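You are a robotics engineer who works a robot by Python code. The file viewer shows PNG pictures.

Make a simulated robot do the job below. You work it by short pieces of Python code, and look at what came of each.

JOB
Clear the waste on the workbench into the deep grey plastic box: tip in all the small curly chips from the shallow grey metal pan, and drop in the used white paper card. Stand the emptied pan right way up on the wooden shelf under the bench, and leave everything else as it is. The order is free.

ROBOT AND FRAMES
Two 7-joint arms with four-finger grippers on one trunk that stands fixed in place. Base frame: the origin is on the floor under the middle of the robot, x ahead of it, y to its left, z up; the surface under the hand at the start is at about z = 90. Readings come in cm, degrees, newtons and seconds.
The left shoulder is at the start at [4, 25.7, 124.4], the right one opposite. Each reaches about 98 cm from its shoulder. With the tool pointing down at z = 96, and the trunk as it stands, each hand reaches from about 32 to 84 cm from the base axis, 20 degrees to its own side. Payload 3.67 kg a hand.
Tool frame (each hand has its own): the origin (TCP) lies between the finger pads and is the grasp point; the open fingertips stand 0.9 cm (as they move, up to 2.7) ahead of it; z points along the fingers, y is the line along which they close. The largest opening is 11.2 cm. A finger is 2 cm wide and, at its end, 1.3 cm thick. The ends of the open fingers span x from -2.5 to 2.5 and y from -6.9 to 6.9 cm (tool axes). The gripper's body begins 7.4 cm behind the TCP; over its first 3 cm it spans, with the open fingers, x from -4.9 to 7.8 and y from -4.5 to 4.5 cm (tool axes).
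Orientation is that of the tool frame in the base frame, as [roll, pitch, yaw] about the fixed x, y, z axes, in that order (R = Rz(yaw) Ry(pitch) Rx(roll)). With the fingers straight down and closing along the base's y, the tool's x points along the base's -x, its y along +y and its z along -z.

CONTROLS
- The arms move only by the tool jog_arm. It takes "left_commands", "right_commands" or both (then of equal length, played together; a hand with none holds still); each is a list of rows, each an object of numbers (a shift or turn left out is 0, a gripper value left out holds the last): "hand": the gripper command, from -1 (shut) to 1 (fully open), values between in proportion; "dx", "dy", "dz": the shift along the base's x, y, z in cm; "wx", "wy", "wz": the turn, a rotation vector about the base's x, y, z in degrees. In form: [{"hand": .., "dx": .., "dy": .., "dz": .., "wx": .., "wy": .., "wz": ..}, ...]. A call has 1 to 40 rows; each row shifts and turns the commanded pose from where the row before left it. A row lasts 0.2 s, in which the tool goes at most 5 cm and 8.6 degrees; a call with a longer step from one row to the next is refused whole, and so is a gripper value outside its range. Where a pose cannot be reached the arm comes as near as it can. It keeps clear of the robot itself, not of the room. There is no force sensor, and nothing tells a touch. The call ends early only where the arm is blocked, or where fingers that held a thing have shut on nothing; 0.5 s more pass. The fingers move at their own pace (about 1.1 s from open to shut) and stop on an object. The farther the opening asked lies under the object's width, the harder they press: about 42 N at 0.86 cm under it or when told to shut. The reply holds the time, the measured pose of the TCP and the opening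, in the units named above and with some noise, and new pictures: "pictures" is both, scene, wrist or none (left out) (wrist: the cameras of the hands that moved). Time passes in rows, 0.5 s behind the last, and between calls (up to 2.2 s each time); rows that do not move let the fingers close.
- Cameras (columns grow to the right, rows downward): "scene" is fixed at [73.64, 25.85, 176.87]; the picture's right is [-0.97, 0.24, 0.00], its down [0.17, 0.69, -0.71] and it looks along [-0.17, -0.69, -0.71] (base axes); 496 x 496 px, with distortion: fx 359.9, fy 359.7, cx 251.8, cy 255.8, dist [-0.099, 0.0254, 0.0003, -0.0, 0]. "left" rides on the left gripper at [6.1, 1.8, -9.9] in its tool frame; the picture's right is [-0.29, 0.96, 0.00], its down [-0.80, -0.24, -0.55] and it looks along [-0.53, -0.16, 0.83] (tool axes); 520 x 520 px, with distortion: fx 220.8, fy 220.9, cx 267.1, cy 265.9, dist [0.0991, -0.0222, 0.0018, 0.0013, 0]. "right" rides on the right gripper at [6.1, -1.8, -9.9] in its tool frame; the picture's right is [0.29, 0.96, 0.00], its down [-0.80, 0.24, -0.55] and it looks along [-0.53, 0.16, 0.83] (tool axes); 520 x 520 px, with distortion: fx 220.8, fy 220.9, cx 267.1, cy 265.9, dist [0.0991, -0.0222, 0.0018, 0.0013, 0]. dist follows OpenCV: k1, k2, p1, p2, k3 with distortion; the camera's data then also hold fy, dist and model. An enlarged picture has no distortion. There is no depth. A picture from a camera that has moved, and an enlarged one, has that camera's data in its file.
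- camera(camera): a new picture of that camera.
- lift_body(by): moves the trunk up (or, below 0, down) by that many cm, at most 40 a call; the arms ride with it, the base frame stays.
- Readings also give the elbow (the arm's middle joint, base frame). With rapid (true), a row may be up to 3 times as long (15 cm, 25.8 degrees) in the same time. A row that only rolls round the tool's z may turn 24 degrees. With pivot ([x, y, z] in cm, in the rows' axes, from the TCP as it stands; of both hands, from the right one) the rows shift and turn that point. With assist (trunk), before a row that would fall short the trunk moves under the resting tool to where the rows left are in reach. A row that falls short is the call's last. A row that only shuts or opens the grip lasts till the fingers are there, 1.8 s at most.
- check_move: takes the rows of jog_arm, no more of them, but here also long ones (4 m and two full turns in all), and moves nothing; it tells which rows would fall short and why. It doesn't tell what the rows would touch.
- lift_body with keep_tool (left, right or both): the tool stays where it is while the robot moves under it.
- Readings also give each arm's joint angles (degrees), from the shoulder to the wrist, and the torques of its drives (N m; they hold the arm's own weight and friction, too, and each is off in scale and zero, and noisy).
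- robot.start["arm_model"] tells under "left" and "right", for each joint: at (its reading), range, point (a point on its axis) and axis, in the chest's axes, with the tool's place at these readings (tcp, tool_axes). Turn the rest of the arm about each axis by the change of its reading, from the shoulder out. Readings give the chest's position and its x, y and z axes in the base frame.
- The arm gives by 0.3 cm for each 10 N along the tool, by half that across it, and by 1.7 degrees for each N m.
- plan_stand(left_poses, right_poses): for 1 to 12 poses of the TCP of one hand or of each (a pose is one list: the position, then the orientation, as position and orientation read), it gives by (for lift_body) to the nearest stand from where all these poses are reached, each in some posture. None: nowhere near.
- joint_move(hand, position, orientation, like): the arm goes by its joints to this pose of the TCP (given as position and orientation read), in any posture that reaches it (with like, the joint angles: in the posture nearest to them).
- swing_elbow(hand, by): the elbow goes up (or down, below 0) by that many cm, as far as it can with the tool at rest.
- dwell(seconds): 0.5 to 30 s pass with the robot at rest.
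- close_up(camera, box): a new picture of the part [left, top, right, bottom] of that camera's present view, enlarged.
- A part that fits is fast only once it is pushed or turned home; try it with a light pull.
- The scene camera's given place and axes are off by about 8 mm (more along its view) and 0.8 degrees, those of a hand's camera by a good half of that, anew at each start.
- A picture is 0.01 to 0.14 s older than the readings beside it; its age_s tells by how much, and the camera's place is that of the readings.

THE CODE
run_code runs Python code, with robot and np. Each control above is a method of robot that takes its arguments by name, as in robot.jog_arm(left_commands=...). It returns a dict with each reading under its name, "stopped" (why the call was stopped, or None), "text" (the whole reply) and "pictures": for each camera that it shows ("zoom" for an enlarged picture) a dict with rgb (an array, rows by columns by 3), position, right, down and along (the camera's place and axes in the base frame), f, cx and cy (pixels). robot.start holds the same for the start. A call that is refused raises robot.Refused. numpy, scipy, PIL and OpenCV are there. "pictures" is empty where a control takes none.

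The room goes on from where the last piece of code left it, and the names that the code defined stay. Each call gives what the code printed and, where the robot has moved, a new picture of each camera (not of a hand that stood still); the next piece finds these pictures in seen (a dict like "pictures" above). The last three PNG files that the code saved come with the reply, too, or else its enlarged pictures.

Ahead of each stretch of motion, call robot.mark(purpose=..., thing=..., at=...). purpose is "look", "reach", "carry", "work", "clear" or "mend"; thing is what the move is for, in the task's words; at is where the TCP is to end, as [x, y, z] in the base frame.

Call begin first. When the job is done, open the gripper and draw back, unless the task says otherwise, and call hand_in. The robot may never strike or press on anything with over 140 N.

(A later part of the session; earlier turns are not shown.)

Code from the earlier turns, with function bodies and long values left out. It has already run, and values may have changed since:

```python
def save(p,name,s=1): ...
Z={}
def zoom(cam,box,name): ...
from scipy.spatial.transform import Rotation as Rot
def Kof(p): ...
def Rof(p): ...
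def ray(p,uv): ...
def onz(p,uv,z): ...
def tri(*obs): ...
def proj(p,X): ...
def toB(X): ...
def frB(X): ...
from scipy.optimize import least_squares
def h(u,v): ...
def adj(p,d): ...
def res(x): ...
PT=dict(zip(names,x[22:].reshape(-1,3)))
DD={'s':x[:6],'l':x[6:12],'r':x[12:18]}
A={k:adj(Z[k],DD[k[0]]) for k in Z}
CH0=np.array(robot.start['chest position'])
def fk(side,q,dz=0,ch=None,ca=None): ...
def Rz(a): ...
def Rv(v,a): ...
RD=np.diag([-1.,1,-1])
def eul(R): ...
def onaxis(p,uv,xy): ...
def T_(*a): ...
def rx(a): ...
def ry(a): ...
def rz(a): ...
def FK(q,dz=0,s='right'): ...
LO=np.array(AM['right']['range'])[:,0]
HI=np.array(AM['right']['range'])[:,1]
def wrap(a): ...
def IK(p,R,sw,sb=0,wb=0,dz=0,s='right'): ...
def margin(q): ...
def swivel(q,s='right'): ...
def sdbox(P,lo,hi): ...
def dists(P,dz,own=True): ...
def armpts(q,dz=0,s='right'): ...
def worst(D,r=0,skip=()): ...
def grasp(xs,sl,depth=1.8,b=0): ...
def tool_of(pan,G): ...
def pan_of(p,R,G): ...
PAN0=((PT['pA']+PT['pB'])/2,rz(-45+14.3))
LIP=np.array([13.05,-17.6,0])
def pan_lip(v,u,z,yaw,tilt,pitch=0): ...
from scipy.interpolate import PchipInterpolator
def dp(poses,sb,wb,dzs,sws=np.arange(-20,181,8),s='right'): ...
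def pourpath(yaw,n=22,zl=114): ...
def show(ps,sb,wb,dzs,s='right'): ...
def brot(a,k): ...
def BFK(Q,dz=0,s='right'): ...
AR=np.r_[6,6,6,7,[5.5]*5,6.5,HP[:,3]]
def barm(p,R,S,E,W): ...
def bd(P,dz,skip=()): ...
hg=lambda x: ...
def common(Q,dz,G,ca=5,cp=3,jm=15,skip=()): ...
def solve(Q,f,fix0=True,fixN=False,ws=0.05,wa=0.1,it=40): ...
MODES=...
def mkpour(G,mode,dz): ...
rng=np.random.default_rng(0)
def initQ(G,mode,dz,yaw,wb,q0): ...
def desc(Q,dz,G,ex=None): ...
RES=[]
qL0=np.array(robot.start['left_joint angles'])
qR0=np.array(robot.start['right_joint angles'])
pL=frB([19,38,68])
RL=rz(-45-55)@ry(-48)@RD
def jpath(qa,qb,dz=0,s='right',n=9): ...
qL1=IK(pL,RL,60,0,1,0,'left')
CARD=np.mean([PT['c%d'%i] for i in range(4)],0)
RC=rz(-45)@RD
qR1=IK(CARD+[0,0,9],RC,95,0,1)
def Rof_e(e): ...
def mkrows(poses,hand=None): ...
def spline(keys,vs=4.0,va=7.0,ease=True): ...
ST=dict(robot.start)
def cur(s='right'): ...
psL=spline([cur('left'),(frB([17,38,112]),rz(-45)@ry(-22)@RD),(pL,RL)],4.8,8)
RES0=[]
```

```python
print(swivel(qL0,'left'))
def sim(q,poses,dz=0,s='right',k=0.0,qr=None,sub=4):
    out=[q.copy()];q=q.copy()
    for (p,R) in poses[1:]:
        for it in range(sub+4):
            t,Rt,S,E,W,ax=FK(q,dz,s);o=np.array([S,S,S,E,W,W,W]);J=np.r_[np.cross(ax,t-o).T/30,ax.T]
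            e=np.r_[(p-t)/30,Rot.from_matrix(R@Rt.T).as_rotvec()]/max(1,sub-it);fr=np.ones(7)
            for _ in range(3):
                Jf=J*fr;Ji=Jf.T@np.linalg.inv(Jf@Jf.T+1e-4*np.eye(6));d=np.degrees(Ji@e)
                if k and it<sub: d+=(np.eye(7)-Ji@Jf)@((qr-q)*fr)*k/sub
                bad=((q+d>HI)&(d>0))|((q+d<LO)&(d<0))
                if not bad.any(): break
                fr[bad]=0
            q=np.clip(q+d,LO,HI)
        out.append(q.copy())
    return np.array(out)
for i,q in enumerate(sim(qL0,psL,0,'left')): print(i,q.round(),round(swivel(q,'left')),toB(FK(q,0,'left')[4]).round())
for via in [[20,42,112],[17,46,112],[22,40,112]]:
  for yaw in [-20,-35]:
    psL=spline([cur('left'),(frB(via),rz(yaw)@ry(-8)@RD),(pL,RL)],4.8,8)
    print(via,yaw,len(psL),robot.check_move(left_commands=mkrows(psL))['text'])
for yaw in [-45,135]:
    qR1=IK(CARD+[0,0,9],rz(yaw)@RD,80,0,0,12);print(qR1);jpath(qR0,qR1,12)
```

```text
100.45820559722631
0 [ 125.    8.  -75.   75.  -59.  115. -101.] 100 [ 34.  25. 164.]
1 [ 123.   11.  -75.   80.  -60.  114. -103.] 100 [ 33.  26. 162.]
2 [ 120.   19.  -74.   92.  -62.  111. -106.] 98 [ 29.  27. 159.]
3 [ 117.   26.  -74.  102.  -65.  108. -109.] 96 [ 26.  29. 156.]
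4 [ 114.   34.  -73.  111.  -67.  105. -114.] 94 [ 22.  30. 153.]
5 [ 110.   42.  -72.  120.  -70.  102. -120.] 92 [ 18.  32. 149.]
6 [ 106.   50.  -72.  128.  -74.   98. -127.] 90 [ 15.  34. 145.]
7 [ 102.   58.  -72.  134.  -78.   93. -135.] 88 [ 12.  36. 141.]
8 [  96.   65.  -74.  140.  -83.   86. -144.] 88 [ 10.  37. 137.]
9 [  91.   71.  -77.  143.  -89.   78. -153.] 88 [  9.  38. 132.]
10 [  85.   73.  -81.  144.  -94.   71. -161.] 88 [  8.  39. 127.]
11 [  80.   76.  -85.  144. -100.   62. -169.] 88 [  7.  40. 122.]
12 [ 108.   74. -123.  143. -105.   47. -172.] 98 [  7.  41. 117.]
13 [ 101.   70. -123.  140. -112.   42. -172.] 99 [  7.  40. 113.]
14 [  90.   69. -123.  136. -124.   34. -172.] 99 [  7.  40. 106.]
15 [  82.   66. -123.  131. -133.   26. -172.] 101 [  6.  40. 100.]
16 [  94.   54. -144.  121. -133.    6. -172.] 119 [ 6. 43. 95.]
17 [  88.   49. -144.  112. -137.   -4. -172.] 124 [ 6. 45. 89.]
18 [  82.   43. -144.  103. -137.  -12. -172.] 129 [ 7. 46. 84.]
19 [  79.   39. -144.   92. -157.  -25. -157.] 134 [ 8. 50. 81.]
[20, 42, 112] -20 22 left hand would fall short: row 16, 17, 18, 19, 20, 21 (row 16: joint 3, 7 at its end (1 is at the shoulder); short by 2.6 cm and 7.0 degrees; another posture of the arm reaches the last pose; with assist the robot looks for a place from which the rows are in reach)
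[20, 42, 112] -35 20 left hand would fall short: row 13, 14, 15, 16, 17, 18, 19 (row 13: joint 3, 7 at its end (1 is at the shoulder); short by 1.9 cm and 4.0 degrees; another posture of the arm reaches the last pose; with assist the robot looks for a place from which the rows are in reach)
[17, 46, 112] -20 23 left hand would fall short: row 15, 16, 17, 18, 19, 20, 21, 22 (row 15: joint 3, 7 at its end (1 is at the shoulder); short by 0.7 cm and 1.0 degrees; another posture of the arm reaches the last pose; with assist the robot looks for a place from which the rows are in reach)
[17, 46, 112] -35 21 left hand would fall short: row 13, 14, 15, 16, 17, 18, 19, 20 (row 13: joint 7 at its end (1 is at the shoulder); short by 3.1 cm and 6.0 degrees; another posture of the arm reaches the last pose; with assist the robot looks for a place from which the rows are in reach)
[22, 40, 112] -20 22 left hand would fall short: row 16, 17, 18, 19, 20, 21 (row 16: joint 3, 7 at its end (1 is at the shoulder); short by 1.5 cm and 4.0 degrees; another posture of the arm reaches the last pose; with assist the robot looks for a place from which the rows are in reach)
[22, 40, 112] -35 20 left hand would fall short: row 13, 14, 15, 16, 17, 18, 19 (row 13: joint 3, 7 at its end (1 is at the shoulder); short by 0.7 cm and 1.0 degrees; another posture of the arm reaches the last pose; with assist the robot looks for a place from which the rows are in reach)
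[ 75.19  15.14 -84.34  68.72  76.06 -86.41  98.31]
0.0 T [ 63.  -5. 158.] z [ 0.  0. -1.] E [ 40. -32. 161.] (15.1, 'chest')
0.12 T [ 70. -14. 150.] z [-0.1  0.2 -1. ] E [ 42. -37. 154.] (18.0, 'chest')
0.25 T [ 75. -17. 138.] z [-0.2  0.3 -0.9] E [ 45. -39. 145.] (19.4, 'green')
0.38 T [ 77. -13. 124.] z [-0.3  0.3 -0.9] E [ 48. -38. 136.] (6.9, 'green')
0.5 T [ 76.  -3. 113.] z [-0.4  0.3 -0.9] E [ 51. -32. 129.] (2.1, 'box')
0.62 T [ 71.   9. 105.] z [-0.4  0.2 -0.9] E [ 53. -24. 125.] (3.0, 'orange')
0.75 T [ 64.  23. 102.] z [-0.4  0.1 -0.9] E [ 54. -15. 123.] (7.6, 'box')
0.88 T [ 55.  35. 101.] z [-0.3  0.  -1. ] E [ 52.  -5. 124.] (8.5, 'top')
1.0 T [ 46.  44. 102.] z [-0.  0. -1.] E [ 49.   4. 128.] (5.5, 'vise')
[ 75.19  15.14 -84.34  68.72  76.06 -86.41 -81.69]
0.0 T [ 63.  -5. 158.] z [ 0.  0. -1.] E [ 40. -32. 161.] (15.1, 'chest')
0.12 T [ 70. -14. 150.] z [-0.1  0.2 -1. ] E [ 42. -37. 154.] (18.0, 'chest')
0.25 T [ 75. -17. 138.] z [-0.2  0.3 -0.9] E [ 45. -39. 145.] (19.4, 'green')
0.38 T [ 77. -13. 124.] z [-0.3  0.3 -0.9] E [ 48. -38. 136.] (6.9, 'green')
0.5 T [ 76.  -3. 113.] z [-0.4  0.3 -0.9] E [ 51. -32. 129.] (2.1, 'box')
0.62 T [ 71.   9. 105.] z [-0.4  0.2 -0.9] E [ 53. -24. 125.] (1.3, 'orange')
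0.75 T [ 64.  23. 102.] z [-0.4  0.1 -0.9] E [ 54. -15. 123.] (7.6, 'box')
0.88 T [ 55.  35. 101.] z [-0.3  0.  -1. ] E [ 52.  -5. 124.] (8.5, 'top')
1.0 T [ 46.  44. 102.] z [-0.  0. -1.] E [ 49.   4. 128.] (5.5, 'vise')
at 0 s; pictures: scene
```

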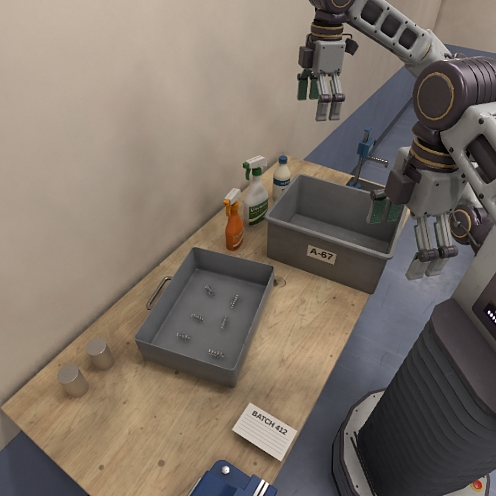

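```python
G=grasp(1,0)
Q=[r for r in RES0 if r[1]=='-b' and r[3]==0][0][4].copy();Q[:,6]+=180
Q[0]=IK(*tool_of(PAN0,G),85,0,0,12)
Qp,c=solve(Q,mkpour(G,'-b',12));print(c);desc(Qp,12,G,LIP)
def pan_at(v,u,z,yaw,tilt=0,pitch=0): return frB([v,u,z]),rz(-45+yaw)@ry(pitch)@rx(tilt)
for dz in [-15,-25,-35]:
  for u in [-30,-42]:
    for sw in [20,50,80,110]:
        q=IK(*tool_of(pan_at(53,u,34,0),G),sw,0,0,dz)
        if q is not None: print(dz,u,end=' ');desc([q],dz,G)
```

```text
199.87897492429354
0 [ 67  52 -80  90  76 -81 159] sw 85 E [ 55 -17 127] W [ 63  21 121] T [63 21 98] [ 80   7 100] a [ 1.   0.2 -0. ] c [0. 0. 1.] (5.9, 'top') (0.1, 'top')
1 [ 59  54 -65  97  72 -91 153] sw 77 E [ 54 -20 126] W [ 62  20 125] T [ 62  20 103] [ 80   8 105] a [0.9 0.4 0. ] c [-0. -0.  1.] (10.1, 'box') (4.9, 'top')
2 [ 46  60 -50 110  71 -97 147] sw 72 E [ 53 -25 124] W [ 59  15 128] T [ 59  15 106] [ 78   5 108] a [ 0.9  0.5 -0. ] c [ 0. -0.  1.] (8.6, 'box') (5.0, 'box')
3 [  29   65  -28  123   76 -100  144] sw 68 E [ 50 -30 123] W [ 55   9 133] T [ 54  11 111] [ 75   3 111] a [0.8 0.6 0. ] c [ 0.1 -0.1  1. ] (7.8, 'box') (2.9, 'box')
4 [   8   65    6  129   91 -100  144] sw 62 E [ 47 -34 122] W [ 55   1 139] T [ 51   8 118] [ 72   0 114] a [0.9 0.5 0. ] c [ 0.2 -0.3  0.9] (6.5, 'box') (2.8, 'box')
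5 [ -15   59   47  129  111 -100  145] sw 51 E [ 42 -39 120] W [ 58 -13 146] T [ 52   0 129] [ 70  -8 119] a [ 0.9  0.4 -0. ] c [ 0.2 -0.6  0.8] (4.9, 'box') (3.0, 'box')
6 [ -31   45   76  129  131 -100  140] sw 42 E [ 32 -42 117] W [ 56 -28 146] T [ 50 -10 135] [ 65 -15 120] a [ 0.9  0.3 -0. ] c [ 0.3 -0.8  0.5] (4.7, 'box') (6.5, 'box')
7 [ -34   27   87  130  145 -100  137] sw 36 E [ 22 -40 111] W [ 51 -39 140] T [ 46 -17 136] [ 59 -19 119] a [ 1.   0.2 -0. ] c [ 0.2 -1.   0.2] (9.2, 'box') (8.3, 'box')
8 [-29  13  88 129 148 -99 134] sw 30 E [ 17 -35 107] W [ 47 -43 132] T [ 45 -21 134] [ 58 -20 116] a [ 1.   0.1 -0. ] c [ 0.1 -1.  -0.1] (7.2, 'gauge') (7.7, 'box')
9 [-20   5  90 130 148 -94 137] sw 21 E [ 17 -28 104] W [ 45 -44 128] T [ 45 -23 136] [ 59 -19 119] a [ 1. -0.  0.] c [-0.  -0.9 -0.3] (4.5, 'gauge') (10.0, 'box')
10 [-11   1  95 131 150 -87 142] sw 11 E [ 19 -23 102] W [ 43 -44 126] T [ 45 -26 139] [ 59 -19 123] a [ 1.  -0.1 -0. ] c [-0.1 -0.8 -0.6] (4.3, 'gauge') (12.5, 'green')
11 [ -4   1  98 131 152 -81 146] sw 4 E [ 22 -20 101] W [ 42 -44 126] T [ 45 -29 142] [ 59 -20 128] a [ 1.  -0.2 -0. ] c [-0.1 -0.7 -0.7] (3.5, 'box') (15.5, 'green')
12 [  1   1 100 132 153 -74 149] sw -1 E [ 24 -18 101] W [ 41 -44 126] T [ 44 -32 144] [ 59 -21 133] a [ 1.  -0.2 -0. ] c [-0.1 -0.5 -0.8] (3.0, 'box') (19.1, 'green')
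-15 -30 0 [-12   1  53  70  12 -64  77] sw 20 E [ 19 -22  75] W [ 53 -30  54] T [ 53 -30  32]  a [ 1. -0. -0.] c [ 0. -0.  1.] (4.4, 'chest') (-0.1, 'shelf')
-15 -30 0 [-24  15  31  70  29 -58  94] sw 50 E [ 20 -31  78] W [ 53 -30  54] T [ 53 -30  32]  a [ 1.  0. -0.] c [0. 0. 1.] (5.7, 'shelf') (-0.1, 'shelf')
-15 -30 0 [-31  32  10  70  45 -49 110] sw 80 E [ 25 -38  82] W [ 53 -30  54] T [ 53 -30  32]  a [1. 0. 0.] c [-0.  0.  1.] (4.7, 'apron') (-0.1, 'shelf')
-15 -30 0 [-30  50 -15  70  60 -36 125] sw 110 E [ 33 -40  88] W [ 53 -30  54] T [ 53 -30  32]  a [ 1.  0. -0.] c [0. 0. 1.] (-0.6, 'top') (-0.1, 'shelf')
-15 -42 0 [ -9   9  69  57  13 -63  60] sw 20 E [ 24 -24  75] W [ 53 -42  54] T [ 53 -42  32]  a [ 1. -0.  0.] c [-0.  0.  1.] (5.7, 'shelf') (-0.1, 'shelf')
-15 -42 0 [-22  17  46  57  33 -58  74] sw 50 E [ 22 -32  78] W [ 53 -42  54] T [ 53 -42  32]  a [ 1. -0.  0.] c [-0.  0.  1.] (5.7, 'shelf') (-0.1, 'shelf')
-15 -42 0 [-32  30  24  57  53 -48  87] sw 80 E [ 25 -38  82] W [ 53 -42  54] T [ 53 -42  32]  a [ 1. -0.  0.] c [-0. -0.  1.] (5.0, 'apron') (-0.1, 'shelf')
-15 -42 0 [-36  44   0  57  73 -36  96] sw 110 E [ 30 -41  87] W [ 53 -42  54] T [ 53 -42  32]  a [1. 0. 0.] c [-0.  0.  1.] (1.5, 'apron') (-0.1, 'shelf')
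-25 -30 0 [-17  -3  54  91  12 -79  79] sw 20 E [ 15 -22  65] W [ 53 -30  54] T [ 53 -30  32]  a [ 1. -0. -0.] c [0. 0. 1.] (1.8, 'trunk') (-0.1, 'shelf')
-25 -30 0 [-33  13  36  91  30 -72  98] sw 50 E [ 16 -34  70] W [ 53 -30  54] T [ 53 -30  32]  a [ 1. -0. -0.] c [0. 0. 1.] (5.7, 'shelf') (-0.1, 'shelf')
-25 -30 0 [-45  33  21  91  45 -59 116] sw 80 E [ 22 -42  77] W [ 53 -30  54] T [ 53 -30  32]  a [ 1. -0.  0.] c [0. 0. 1.] (5.7, 'shelf') (-0.1, 'shelf')
-25 -30 0 [-52  55   6  91  57 -44 132] sw 110 E [ 32 -46  84] W [ 53 -30  54] T [ 53 -30  32]  a [ 1.  0. -0.] c [0. 0. 1.] (1.4, 'top') (-0.1, 'shelf')
-25 -42 0 [-13   2  70  81  14 -79  63] sw 20 E [ 19 -24  65] W [ 53 -42  54] T [ 53 -42  32]  a [ 1.  0. -0.] c [ 0. -0.  1.] (4.9, 'chest') (-0.1, 'shelf')
-25 -42 0 [-31  12  51  81  33 -72  80] sw 50 E [ 17 -34  69] W [ 53 -42  54] T [ 53 -42  32]  a [ 1. -0. -0.] c [0. 0. 1.] (5.7, 'shelf') (-0.1, 'shelf')
-25 -42 0 [-46  28  34  81  51 -59  95] sw 80 E [ 20 -42  76] W [ 53 -42  54] T [ 53 -42  32]  a [ 1.  0. -0.] c [ 0. -0.  1.] (5.7, 'shelf') (-0.1, 'shelf')
-25 -42 0 [-57  46  19  81  68 -44 106] sw 110 E [ 27 -47  84] W [ 53 -42  54] T [ 53 -42  32]  a [ 1. -0. -0.] c [ 0. -0.  1.] (3.7, 'apron') (-0.1, 'shelf')
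-35 -30 0 [-20  -4  56 108  14 -93  80] sw 20 E [ 14 -23  56] W [ 53 -30  54] T [ 53 -30  32]  a [ 1.  0. -0.] c [ 0. -0.  1.] (1.1, 'trunk') (-0.1, 'shelf')
-35 -30 0 [-39  12  42 108  33 -84 101] sw 50 E [ 14 -36  62] W [ 53 -30  54] T [ 53 -30  32]  a [ 1.  0. -0.] c [0. 0. 1.] (5.7, 'shelf') (-0.1, 'shelf')
-35 -30 0 [-56  33  32 108  49 -69 119] sw 80 E [ 20 -45  71] W [ 53 -30  54] T [ 53 -30  32]  a [1. 0. 0.] c [-0.  0.  1.] (5.7, 'shelf') (-0.1, 'shelf')
-35 -30 0 [-73  55  29 108  61 -50 134] sw 110 E [ 30 -49  81] W [ 53 -30  54] T [ 53 -30  32]  a [ 1. -0. -0.] c [0. 0. 1.] (3.8, 'apron') (-0.1, 'shelf')
-35 -42 0 [-16   1  72  98  15 -93  64] sw 20 E [ 17 -24  55] W [ 53 -42  54] T [ 53 -42  32]  a [ 1. -0.  0.] c [-0.  0.  1.] (4.4, 'chest') (-0.1, 'shelf')
-35 -42 0 [-37  11  56  98  36 -84  83] sw 50 E [ 14 -35  61] W [ 53 -42  54] T [ 53 -42  32]  a [ 1. -0. -0.] c [0. 0. 1.] (5.7, 'shelf') (-0.1, 'shelf')
-35 -42 0 [-56  27  44  98  54 -69  99] sw 80 E [ 16 -45  71] W [ 53 -42  54] T [ 53 -42  32]  a [ 1.  0. -0.] c [0. 0. 1.] (5.7, 'shelf') (-0.1, 'shelf')
-35 -42 0 [-75  45  36  98  69 -50 110] sw 110 E [ 24 -49  81] W [ 53 -42  54] T [ 53 -42  32]  a [ 1.  0. -0.] c [ 0. -0.  1.] (5.7, 'shelf') (-0.1, 'shelf')
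at 0 s; pictures: none, as the robot has not moved
```

```python
DZ1,DZ2=12,-24
qs=IK(*tool_of(pan_at(53,-36,39,0),G),50,0,0,DZ2)
N1,N2=10,12
dzs=np.r_[[DZ1]*(N1+1),[DZ2]*N2]
def ftrans(Q,ix):
    r,o,Rp,p,R,E,W=common(Q,dzs[ix],G,ca=6,cp=6)
    r.append(Rp[:,:2,2]*np.clip((ix-3)/7,0,1)[:,None]*10)
    r=np.concatenate(r,1);ex=[]
    for d in np.linspace(DZ1,DZ2,5)[1:]:
        ex+=common(Q,d,G,ca=6,cp=6)[0][2:4]
    return np.c_[r,np.concatenate(ex,1)*(ix==N1)[:,None]]*((ix>0)&(ix<N1+N2))[:,None]
best=None
for qm in [[-30,25,125,50,0,-85,90],[-45,30,100,30,40,-70,60],[-30,25,125,40,0,-75,20],[-45,20,90,50,40,-80,120]]:
    Q=np.r_[np.linspace(Qp[-2],qm,N1+1),np.linspace(qm,qs,N2+1)[1:]]
    Q,c=solve(Q,ftrans,True,True,it=60);print(c)
    if best is None or c<best[0]: best=(c,Q)
Qt=best[1];desc(Qt,dzs,G,np.array([13,0,-10]))
```

```text
297.77986479005585
650.2213049043481
1146.8662355262484
3436.3209420173866
0 [ -4   1  98 131 152 -81 146] sw 4 E [ 22 -20 101] W [ 42 -44 126] T [ 45 -29 142] [ 59 -25 148] a [ 1.  -0.2 -0. ] c [-0.1 -0.7 -0.7] (3.5, 'box') (15.5, 'green')
1 [-10   8 103 129 145 -76 140] sw 8 E [ 22 -26 103] W [ 40 -48 131] T [ 47 -32 144] [ 62 -31 150] a [ 0.9 -0.4  0. ] c [-0.3 -0.7 -0.6] (6.0, 'box') (16.9, 'green')
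2 [-15  16 108 128 135 -72 134] sw 10 E [ 23 -31 105] W [ 39 -50 136] T [ 50 -34 147] [ 64 -37 154] a [ 0.8 -0.6  0.2] c [-0.5 -0.7 -0.5] (7.6, 'box') (16.1, 'gauge')
3 [-21  21 114 124 121 -70 128] sw 12 E [ 23 -35 107] W [ 37 -53 140] T [ 54 -40 148] [ 66 -46 155] a [ 0.5 -0.8  0.3] c [-0.7 -0.6 -0.4] (9.5, 'box') (13.8, 'gauge')
4 [-29  22 119 114 100 -71 123] sw 15 E [ 20 -38 110] W [ 36 -60 140] T [ 57 -54 142] [ 67 -64 148] a [ 0.2 -0.9  0.4] c [-1.  -0.3 -0.1] (10.6, 'chest') (5.9, 'gauge')
5 [-36  13 119  95  74 -78 118] sw 25 E [ 14 -38 110] W [ 30 -70 128] T [ 49 -73 118] [ 56 -86 117] a [ 0.  -1.   0.3] c [-0.9  0.1  0.5] (6.0, 'gauge') (7.8, 'gauge')
6 [-40   6 118  76  50 -85 113] sw 34 E [  9 -37 111] W [ 20 -75 116] T [ 28 -79  95] [ 30 -93  90] a [-0.1 -1.   0.1] c [-0.4  0.2  0.9] (6.0, 'chest') (6.4, 'top')
7 [-40   6 120  63  34 -87 108] sw 34 E [  9 -37 111] W [ 14 -76 108] T [ 16 -77  86] [ 14 -90  78] a [-0.1 -1.   0. ] c [-0.1  0.   1. ] (6.0, 'chest') (9.0, 'top')
8 [-37  11 124  56  24 -87 104] sw 28 E [ 12 -37 110] W [ 15 -77 105] T [ 15 -77  82] [ 13 -90  74] a [-0.1 -1.  -0. ] c [ 0. -0.  1.] (7.2, 'chest') (9.6, 'top')
9 [-34  15 126  52  18 -85 102] sw 22 E [ 15 -38 110] W [ 18 -77 103] T [ 18 -77  81] [ 16 -90  73] a [-0.1 -1.  -0. ] c [ 0. -0.  1.] (8.5, 'chest') (7.4, 'top')
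10 [-32  18 127  51  15 -84 103] sw 17 E [ 17 -38 110] W [ 21 -77 103] T [ 21 -77  80] [ 20 -90  72] a [-0.1 -1.  -0. ] c [ 0. -0.  1.] (9.4, 'chest') (6.1, 'top')
11 [-30  19 127  52  14 -85 107] sw 16 E [ 18 -38  73] W [ 23 -77  67] T [ 23 -77  45] [ 21 -90  37] a [-0.1 -1.  -0. ] c [-0. -0.  1.] (9.6, 'chest') (10.4, 'leg')
12 [-30  18 125  57  15 -88 115] sw 17 E [ 18 -37  73] W [ 24 -77  68] T [ 24 -77  46] [ 20 -89  38] a [-0.3 -1.  -0. ] c [-0.  0.  1.] (9.2, 'chest') (11.8, 'leg')
13 [-30  14 123  63  18 -91 127] sw 20 E [ 16 -36  72] W [ 23 -76  70] T [ 24 -76  48] [ 18 -88  40] a [-0.4 -0.9  0. ] c [-0.  0.  1.] (8.3, 'chest') (13.9, 'leg')
14 [-30  10 118  72  21 -95 139] sw 24 E [ 14 -35  72] W [ 25 -73  72] T [ 25 -74  50] [ 18 -85  42] a [-0.5 -0.8  0. ] c [0. 0. 1.] (7.2, 'chest') (13.8, 'leg')
15 [-28   6 107  81  23 -97 149] sw 29 E [ 14 -32  70] W [ 32 -68  71] T [ 31 -68  49] [ 24 -79  41] a [-0.5 -0.9  0. ] c [ 0. -0.  1.] (5.9, 'leg') (5.6, 'leg')
16 [-19   3  83  88  22 -98 150] sw 25 E [ 17 -27  67] W [ 48 -52  63] T [ 45 -49  42] [ 43 -61  32] a [-0.1 -1.  -0.1] c [ 0.1 -0.1  1. ] (5.3, 'chest') (-1.3, 'leg')
17 [-26   6  75  88  10 -80 144] sw 34 E [ 16 -30  69] W [ 49 -51  64] T [ 49 -58  43] [ 50 -73  39] a [ 0.1 -0.9  0.3] c [0.  0.3 1. ] (4.4, 'leg') (-2.2, 'leg')
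18 [-32   7  68  88  15 -75 120] sw 45 E [ 14 -33  71] W [ 49 -50  62] T [ 49 -57  41] [ 57 -69  37] a [ 0.6 -0.7  0.2] c [-0.   0.3  0.9] (5.3, 'leg') (-2.1, 'leg')
19 [-29   8  58  90  27 -78 102] sw 41 E [ 16 -32  69] W [ 54 -42  61] T [ 55 -43  39] [ 67 -48  31] a [ 0.9 -0.4  0.1] c [-0.  0.  1.] (6.6, 'chest') (3.7, 'leg')
20 [-31  12  51  90  31 -80  90] sw 45 E [ 17 -33  70] W [ 55 -39  60] T [ 55 -39  38] [ 68 -40  30] a [ 1.  -0.1  0. ] c [-0. -0.  1.] (7.3, 'apron') (6.0, 'shelf')
21 [-33  13  48  92  33 -79  87] sw 48 E [ 17 -34  71] W [ 55 -37  60] T [ 55 -37  38] [ 68 -37  30] a [1. 0. 0.] c [-0. -0.  1.] (7.2, 'apron') (6.0, 'shelf')
22 [-35  11  46  94  32 -77  90] sw 50 E [ 15 -34  71] W [ 53 -36  59] T [ 53 -36  37] [ 66 -36  29] a [ 1.  0. -0.] c [0. 0. 1.] (7.2, 'chest') (4.9, 'shelf')
at 0 s; pictures: none, as the robot has not moved
```

```python
CAMT={'left':(np.array([6.1,1.8,-9.9]),np.array([[-0.2886,0.9574,0],[-0.7975,-0.2411,-0.5529],[-0.5297,-0.1587,0.8332]]).T),
      'right':(np.array([6.1,-1.8,-9.9]),np.array([[0.2886,0.9574,0],[-0.7975,0.2411,-0.5529],[-0.5297,0.1587,0.8332]]).T)}
def fl(q):
    r=[(q-qL0)*0.02,hg(12-(q-LO)),hg(12-(HI-q))];p,R,S,E,W,_=FK(q,0,'left');c=p+R@CAMT['left'][0];Rc=R@CAMT['left'][1]
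    r.append((toB(c)-[20,40,82])*[.5,.3,.5])
    d=(frB([58,-25,24])-(c+[0,0,-12]))@Rc;d/=np.linalg.norm(d);r.append((d-[0,-.4,.917])*40)
    r.append([Rc[2,0]*6])
    Qs=np.linspace(qL0,q,12)[1:];a=BFK(Qs,0,'left');r.append(hg(7-(bd(barm(*a),0)-AR)).ravel())
    l=p-cur('left')[0];l/=np.linalg.norm(l);w=a[0]-p;r.append(hg(np.linalg.norm(w-np.outer(w@l,l),axis=1)-16))
    return np.concatenate(r)
rs=[]
for k in range(14):
    s_=least_squares(fl,np.clip(np.array([10,35,-40,85,-90,62,0])+rng.normal(size=7)*[25,15,30,20,60,50,90],LO+5,HI-5),max_nfev=40);rs.append((s_.cost,s_.x))
rs.sort(key=lambda r:r[0])
for r in rs[:6]: print(round(r[0],1),r[1].round())
qL1=rs[0][1];jpath(qL0,qL1,0,'left')
```

```text
16.1 [  89.   45. -135.  124.   78.   -8.  -31.]
16.1 [  89.   45. -135.  124.   78.   -8.  -31.]
17.0 [  94.   44. -135.  119.  -44.   15.  102.]
18.8 [  -5.   25.  -25.  120. -118.   82.  115.]
18.8 [  -5.   25.  -25.  120. -118.   82.  115.]
18.8 [  -5.   25.  -25.  120. -118.   82.  115.]
0.0 T [ 34.  25. 142.] z [ 0.  0. -1.] E [  3.  42. 145.] (6.1, 'chest')
0.12 T [ 35.  21. 135.] z [-0.1 -0.3 -0.9] E [  3.  45. 142.] (7.7, 'chest')
0.25 T [ 35.  18. 130.] z [-0.1 -0.7 -0.7] E [  1.  48. 139.] (9.1, 'chest')
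0.38 T [ 37.  16. 127.] z [-0.  -0.9 -0.4] E [ -0.  50. 136.] (10.5, 'chest')
0.5 T [ 39.  17. 124.] z [ 0.2 -1.  -0.2] E [ -2.  52. 133.] (11.7, 'chest')
0.62 T [ 41.  20. 117.] z [ 0.5 -0.9 -0. ] E [ -4.  54. 130.] (11.9, 'vise')
0.75 T [ 41.  24. 106.] z [ 0.7 -0.7 -0.1] E [ -7.  55. 127.] (7.9, 'vise')
0.88 T [35. 26. 93.] z [ 0.7 -0.6 -0.4] E [-10.  56. 124.] (3.6, 'top')
1.0 T [22. 24. 82.] z [ 0.5 -0.5 -0.7] E [-13.  56. 121.] (6.6, 'trunk')
at 0 s; pictures: none, as the robot has not moved
```

```python
def fl(q):
    r=[(q-qL0)*0.02,hg(12-(q-LO)),hg(12-(HI-q)),[hg(q[0]-25)*.3]];p,R,S,E,W,_=FK(q,0,'left');c=p+R@CAMT['left'][0];Rc=R@CAMT['left'][1]
    r.append((toB(c)-[12,48,84])*[.3,.3,.4])
    d=(frB([58,-25,24])-(c+[0,0,-14]))@Rc;d/=np.linalg.norm(d);r.append((d-[0,-.35,.937])*40)
    r.append([Rc[2,0]*4])
    Qs=np.linspace(qL0,q,16)[1:];a=BFK(Qs,0,'left');AP=barm(*a);r.append(hg(7-(bd(AP,0)-AR)).ravel());r.append(2*hg(12-(bd(AP,0,('trunk','chest'))-AR)).ravel())
    l=p-cur('left')[0];l/=np.linalg.norm(l);w=a[0]-p;r.append(2*hg(np.linalg.norm(w-np.outer(w@l,l),axis=1)-15))
    return np.concatenate(r)
s_=least_squares(fl,rs[3][1]);qL1=s_.x;print(s_.cost,qL1);jpath(qL0,qL1,0,'left')
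for tz,sw,off in [(116,85,[3,-4]),(118,85,[0,0]),(114,95,[0,0])]:
    qR1=IK(frB([46.4+off[0],44+off[1],tz]),RC,sw,0,0,12);print(qR1);jpath(qR0,qR1,12)
    a=BFK(np.linspace(qR0,qR1,30),12)[0];l=a[-1]-a[0];l/=np.linalg.norm(l);w=a-a[0];print(np.linalg.norm(w-np.outer(w@l,l),axis=1).max(),a[:,2].min())
```

```text
33.84411822536716 [  -4.57   22.56  -19.86  132.69 -121.93   95.53  127.  ]
0.0 T [ 34.  25. 142.] z [ 0.  0. -1.] E [  3.  42. 145.] (6.1, 'chest')
0.12 T [ 36.  26. 133.] z [-0.  -0.1 -1. ] E [  6.  46. 137.] (7.9, 'chest')
0.25 T [ 37.  26. 126.] z [ 0.  -0.3 -1. ] E [  6.  49. 127.] (8.9, 'chest')
0.38 T [ 37.  26. 119.] z [ 0.  -0.4 -0.9] E [  5.  49. 118.] (9.3, 'chest')
0.5 T [ 35.  26. 113.] z [ 0.1 -0.5 -0.9] E [  2.  48. 109.] (9.0, 'chest')
0.62 T [ 33.  26. 107.] z [ 0.2 -0.6 -0.8] E [ -3.  45. 101.] (8.4, 'chest')
0.75 T [ 30.  26. 101.] z [ 0.3 -0.6 -0.7] E [-9. 41. 96.] (8.0, 'chest')
0.88 T [26. 27. 96.] z [ 0.4 -0.6 -0.7] E [-16.  36.  92.] (7.7, 'trunk')
1.0 T [21. 27. 91.] z [ 0.4 -0.5 -0.8] E [-24.  30.  91.] (5.9, 'trunk')
[ 87.67  24.2  -84.22  78.71  86.97 -94.31  99.29]
0.0 T [ 63.  -5. 158.] z [ 0.  0. -1.] E [ 40. -32. 161.] (15.1, 'chest')
0.12 T [ 69. -13. 151.] z [-0.1  0.2 -1. ] E [ 42. -38. 154.] (17.8, 'chest')
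0.25 T [ 73. -16. 141.] z [-0.2  0.3 -0.9] E [ 44. -40. 146.] (19.6, 'chest')
0.38 T [ 75. -13. 130.] z [-0.3  0.3 -0.9] E [ 47. -39. 138.] (13.1, 'green')
0.5 T [ 74.  -3. 121.] z [-0.4  0.3 -0.9] E [ 51. -34. 132.] (8.9, 'orange')
0.62 T [ 71.   9. 116.] z [-0.4  0.3 -0.9] E [ 54. -26. 129.] (9.2, 'orange')
0.75 T [ 65.  21. 114.] z [-0.4  0.2 -0.9] E [ 55. -17. 128.] (12.8, 'box')
0.88 T [ 57.  32. 115.] z [-0.3  0.1 -1. ] E [ 55.  -8. 131.] (14.0, 'chest')
1.0 T [ 49.  40. 116.] z [-0.  0. -1.] E [ 53.   0. 135.] (11.5, 'chest')
31.176507838435413 114.34246367621562
[ 89.52  16.47 -83.86  71.84  87.68 -95.56 100.23]
0.0 T [ 63.  -5. 158.] z [ 0.  0. -1.] E [ 40. -32. 161.] (15.1, 'chest')
0.12 T [ 69. -14. 151.] z [-0.1  0.2 -1. ] E [ 42. -38. 154.] (18.0, 'chest')
0.25 T [ 74. -16. 140.] z [-0.2  0.3 -0.9] E [ 45. -40. 145.] (19.7, 'chest')
0.38 T [ 76. -12. 129.] z [-0.3  0.4 -0.9] E [ 48. -38. 137.] (12.1, 'green')
0.5 T [ 75.  -2. 121.] z [-0.4  0.4 -0.8] E [ 52. -32. 131.] (8.1, 'orange')
0.62 T [ 71.  12. 116.] z [-0.5  0.3 -0.8] E [ 54. -24. 128.] (9.8, 'orange')
0.75 T [ 64.  25. 115.] z [-0.4  0.2 -0.9] E [ 55. -14. 128.] (12.4, 'box')
0.88 T [ 55.  36. 116.] z [-0.3  0.1 -1. ] E [ 54.  -4. 131.] (12.8, 'chest')
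1.0 T [ 46.  44. 118.] z [-0. -0. -1.] E [ 50.   4. 136.] (9.9, 'chest')
32.76280420976226 114.95499889902054
[ 93.11  16.68 -94.92  72.17  94.07 -87.09 100.26]
0.0 T [ 63.  -5. 158.] z [ 0.  0. -1.] E [ 40. -32. 161.] (15.1, 'chest')
0.12 T [ 70. -14. 151.] z [-0.1  0.2 -1. ] E [ 42. -38. 154.] (18.0, 'chest')
0.25 T [ 74. -16. 139.] z [-0.2  0.3 -0.9] E [ 45. -40. 145.] (19.8, 'chest')
0.38 T [ 76. -11. 128.] z [-0.3  0.4 -0.9] E [ 48. -38. 137.] (11.2, 'green')
0.5 T [ 74.   0. 119.] z [-0.4  0.4 -0.8] E [ 52. -32. 131.] (7.3, 'orange')
0.62 T [ 69.  14. 114.] z [-0.5  0.3 -0.8] E [ 54. -23. 128.] (10.0, 'orange')
0.75 T [ 62.  27. 113.] z [-0.5  0.2 -0.9] E [ 55. -14. 129.] (13.2, 'box')
0.88 T [ 54.  37. 113.] z [-0.3  0.1 -1. ] E [ 54.  -4. 132.] (12.8, 'chest')
1.0 T [ 46.  44. 114.] z [ 0.  0. -1.] E [ 50.   4. 138.] (9.9, 'chest')
32.34580403346726 112.66624792566031
at 0 s; pictures: none, as the robot has not moved
```

```python
def dev(qa,qb,dz=0,s='right'):
    a=BFK(np.linspace(qa,qb,30),dz,s)[0];l=a[-1]-a[0];n=np.linalg.norm(l);l/=n;w=a-a[0];return round(np.linalg.norm(w-np.outer(np.clip(w@l,0,n),l),axis=1).max(),1),round(min(a[0,2],a[-1,2])-a[:,2].min(),1)
RL=FK(qL1,0,'left')[1];swL=swivel(qL1,'left')
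qL2=IK(frB([22,32,88]),RL,swL+8,0,1,0,'left');print(qL2,dev(qL0,qL2,0,'left'));jpath(qL0,qL2,0,'left')
for T in [(60,5,135),(62,10,130),(58,15,130),(55,20,135),(62,15,135),(62,15,125),(65,5,130)]:
    for sw in [70,85]:
        q=IK(frB(T),rz(-25)@RD,sw,0,0,12);print(T,sw,q.round(),dev(qR0,q,12))
```

```text
[   0.18   27.8   -19.82  124.04 -115.87   90.39  122.57] (8.8, 0.0)
0.0 T [ 34.  25. 142.] z [ 0.  0. -1.] E [  3.  42. 145.] (6.1, 'chest')
0.12 T [ 36.  27. 134.] z [ 0.  -0.1 -1. ] E [  5.  47. 137.] (8.0, 'chest')
0.25 T [ 37.  28. 127.] z [ 0.  -0.3 -1. ] E [  6.  49. 128.] (9.2, 'chest')
0.38 T [ 38.  29. 120.] z [ 0.1 -0.4 -0.9] E [  4.  50. 119.] (9.8, 'chest')
0.5 T [ 37.  29. 113.] z [ 0.1 -0.5 -0.8] E [  1.  49. 111.] (9.8, 'chest')
0.62 T [ 35.  30. 107.] z [ 0.2 -0.6 -0.8] E [ -4.  47. 103.] (9.4, 'chest')
0.75 T [ 32.  31. 100.] z [ 0.3 -0.6 -0.7] E [-10.  43.  97.] (7.2, 'vise')
0.88 T [28. 32. 94.] z [ 0.4 -0.6 -0.7] E [-17.  39.  94.] (7.1, 'vise')
1.0 T [22. 32. 88.] z [ 0.4 -0.5 -0.8] E [-24.  34.  93.] (10.2, 'trunk')
(60, 5, 135) 70 [  81.   71.  -50.  110.   99. -121.   65.] (17.0, 0.6)
(60, 5, 135) 85 [ 125.   75. -100.  110.  107. -110.   62.] (20.1, 1.6)
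(62, 10, 130) 70 [  76.   65.  -51.  105.   91. -117.   64.] (19.1, 0.5)
(62, 10, 130) 85 [ 107.   70.  -88.  105.  101. -106.   62.] (20.8, 0.7)
(58, 15, 130) 70 [  79.   58.  -54.  106.   91. -117.   72.] (20.6, 1.0)
(58, 15, 130) 85 [ 102.   63.  -83.  106.  101. -106.   70.] (21.3, 0.8)
(55, 20, 135) 70 [  88.   48.  -58.  100.   94. -120.   77.] (22.3, 3.3)
(55, 20, 135) 85 [ 106.   53.  -81.  100.  104. -109.   76.] (22.1, 2.8)
(62, 15, 135) 70 [  88.   56.  -59.   96.   92. -119.   65.] (22.0, 2.8)
(62, 15, 135) 85 [ 110.   60.  -87.   96.  103. -109.   64.] (22.5, 3.0)
(62, 15, 125) 70 [  72.   59.  -53.  103.   85. -113.   65.] (21.3, 0.4)
(62, 15, 125) 85 [  96.   64.  -83.  103.   95. -102.   65.] (22.0, 0.3)
(65, 5, 130) 70 [  71.   71.  -46.  105.   91. -117.   56.] (17.2, 0.1)
(65, 5, 130) 85 [ 114.   76.  -96.  105.  100. -106.   55.] (20.4, 0.7)
at 0 s; pictures: none, as the robot has not moved
```

```python
LOG=[]
def upd(r,s='right'):
    ST.update({k:v for k,v in r.items() if k not in('pictures','text','stopped')});q=np.array(ST[s+'_joint angles'])
    print('stopped:',r['stopped'],'| T',toB(ST[s+'_position']),'ori',ST[s+'_orientation'],'gap',ST[s+'_finger_gap'],'q',q,'sw',round(swivel(q,s)),'E',toB(ST[s+'_elbow']),'dz',round(DZ(),1),'tq',ST[s+'_joint torques']);return r
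def DZ(): return ST['chest position'][2]-CH0[2]
def jm(q,s='right'):
    p,R=FK(q,DZ(),s)[:2]
    return upd(robot.joint_move(hand=s,position=list(map(float,p)),orientation=list(map(float,eul(R))),like=list(map(float,q))),s)
def mark(purpose,thing,p): robot.mark(purpose=purpose,thing=thing,at=[float(round(a,1)) for a in p])
mark('look','wooden shelf under the bench',FK(qL2,0,'left')[0])
r=jm(qL2,'left');print(r['text'])
p=robot.camera(camera='left')['pictures']['left'];L1=p;save(p,'l1.png',2)
```

```text
stopped: None | T [21.97 32.1  88.04] ori [178.7, 41.1, 81.5] gap 11.2 q [  -0.3   28.5  -19.6  124.8 -115.4   89.9  122.4] sw 31 E [-24.47  34.27  92.85] dz 0.0 tq [17.08, 4.45, 7.13, 13.48, 1.28, -0.55, 0.18]
t: 9.3
left_position: [38.23, 7.16, 88.04]
left_orientation: [178.7, 41.1, 81.5]
left_finger_gap: 11.2
left_joint angles: [-0.3, 28.5, -19.6, 124.8, -115.4, 89.9, 122.4]
left_joint torques: [17.08, 4.45, 7.13, 13.48, 1.28, -0.55, 0.18]
left_elbow: [6.93, 41.53, 92.85]
right_position: [41.25, -48.1, 146.2]
right_orientation: [180.0, -0.2, 179.9]
right_finger_gap: 11.19
right_joint angles: [2.8, 133.1, 21.9, 80.1, 133.3, -115.4, 8.0]
right_joint torques: [10.6, 14.47, 7.51, -9.63, -0.11, 0.01, -0.14]
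right_elbow: [5.71, -50.37, 149.45]
trunk travel left (down, up): [-36.5, 14.9]
chest position: [0.42, -0.11, 124.28]
chest axes: [[1.0, 0.0, -0.0028], [0.0, 1.0, 0.001], [0.0028, -0.001, 1.0]]
at 9 s; pictures: scene, left, l1.png
```

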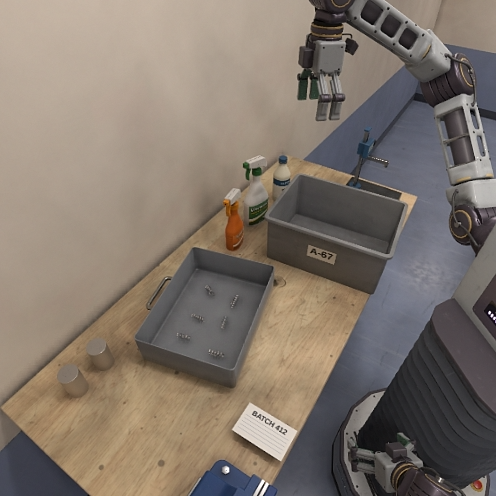

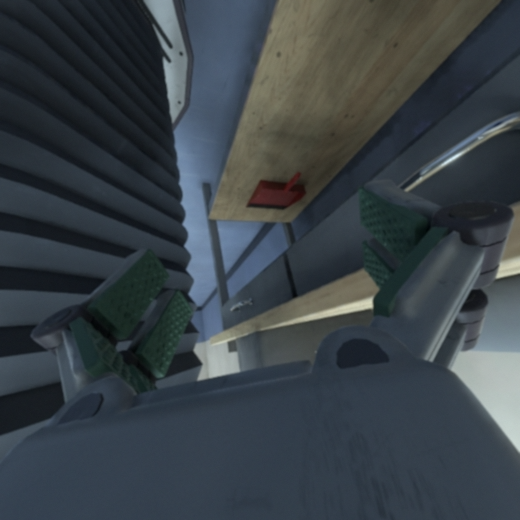

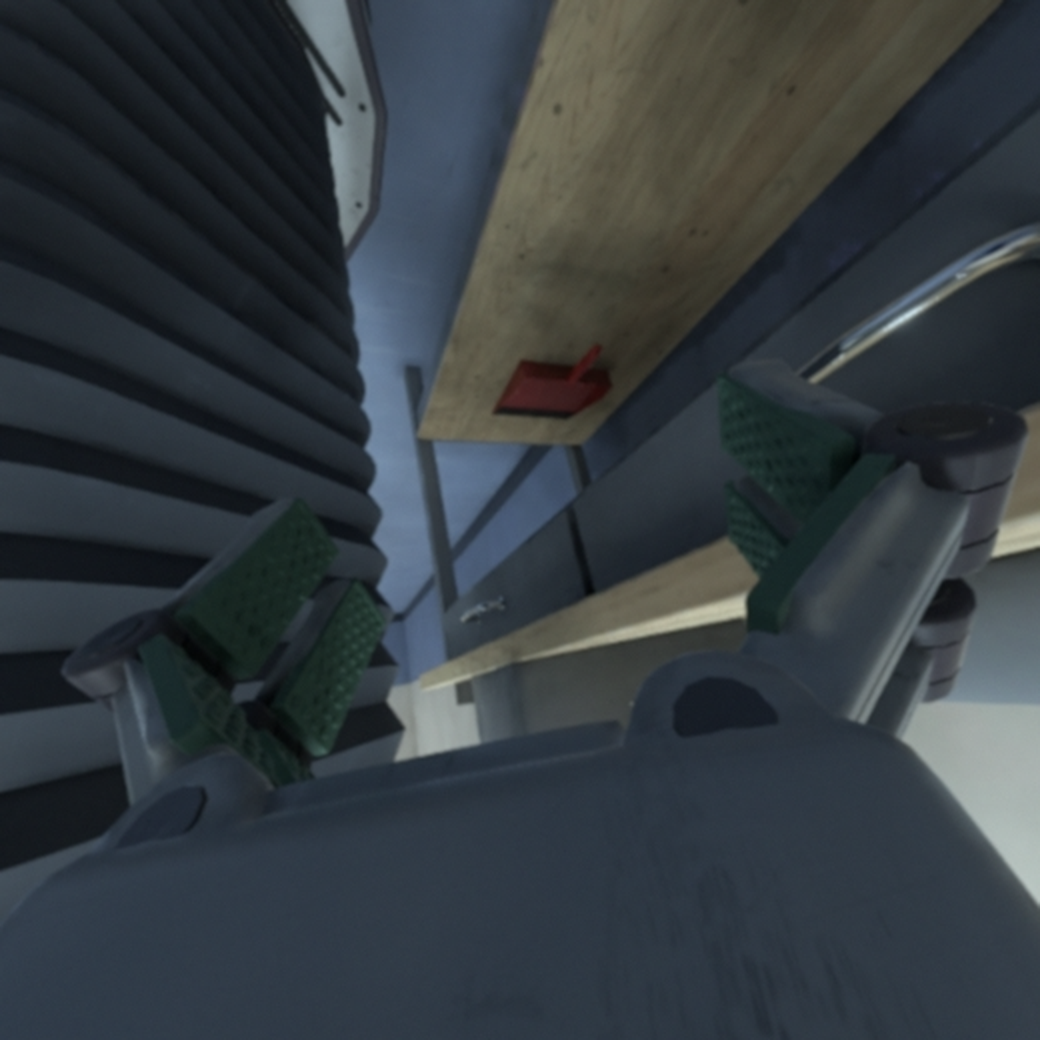

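```python
def zoomq(cam,box,name,s=2,gam=1):
    p=robot.close_up(camera=cam,box=box)['pictures']['zoom'];Z[name]=p;A[name]=adj(p,DD['s']) if cam=='scene' else p
    save((np.clip((p['rgb']/255.)**gam,0,1)*255),name+'.png',s);return p
A['l1']=L1
print('shelf corner',T_(('l1',h(418,438)),('l_a',(168,100))))
print('foot',T_(('l1',h(405,367)),('l_a',(330,155))))
for uv in [(553,0),(487,215),(418,438),(580,443),(1000,5)]: print(toB(onz(L1,h(*uv),24)))
zoomq('left',[195,130,325,260],'l_dust',gam=.7)
zoomq('left',[180,210,340,370],'l_draw',gam=.7)
zoomq('scene',[260,120,430,290],'s_box2');
```

```text
shelf corner (array([-13.06, -77.27,  26.85]), array([ 45.41, -63.88,  26.85]), array([1.13, 1.13]))
foot (array([-12.78, -76.08,   5.12]), array([ 44.76, -62.84,   5.12]), array([1.21, 1.21]))
[44.72 18.98 24.  ]
[44.85 -4.19 24.  ]
[ 45.58 -69.    24.  ]
[ 99.34 -68.09  24.  ]
[99.85 36.41 24.  ]
at 9 s; pictures: l_dust.png, l_draw.png, s_box2.png
```

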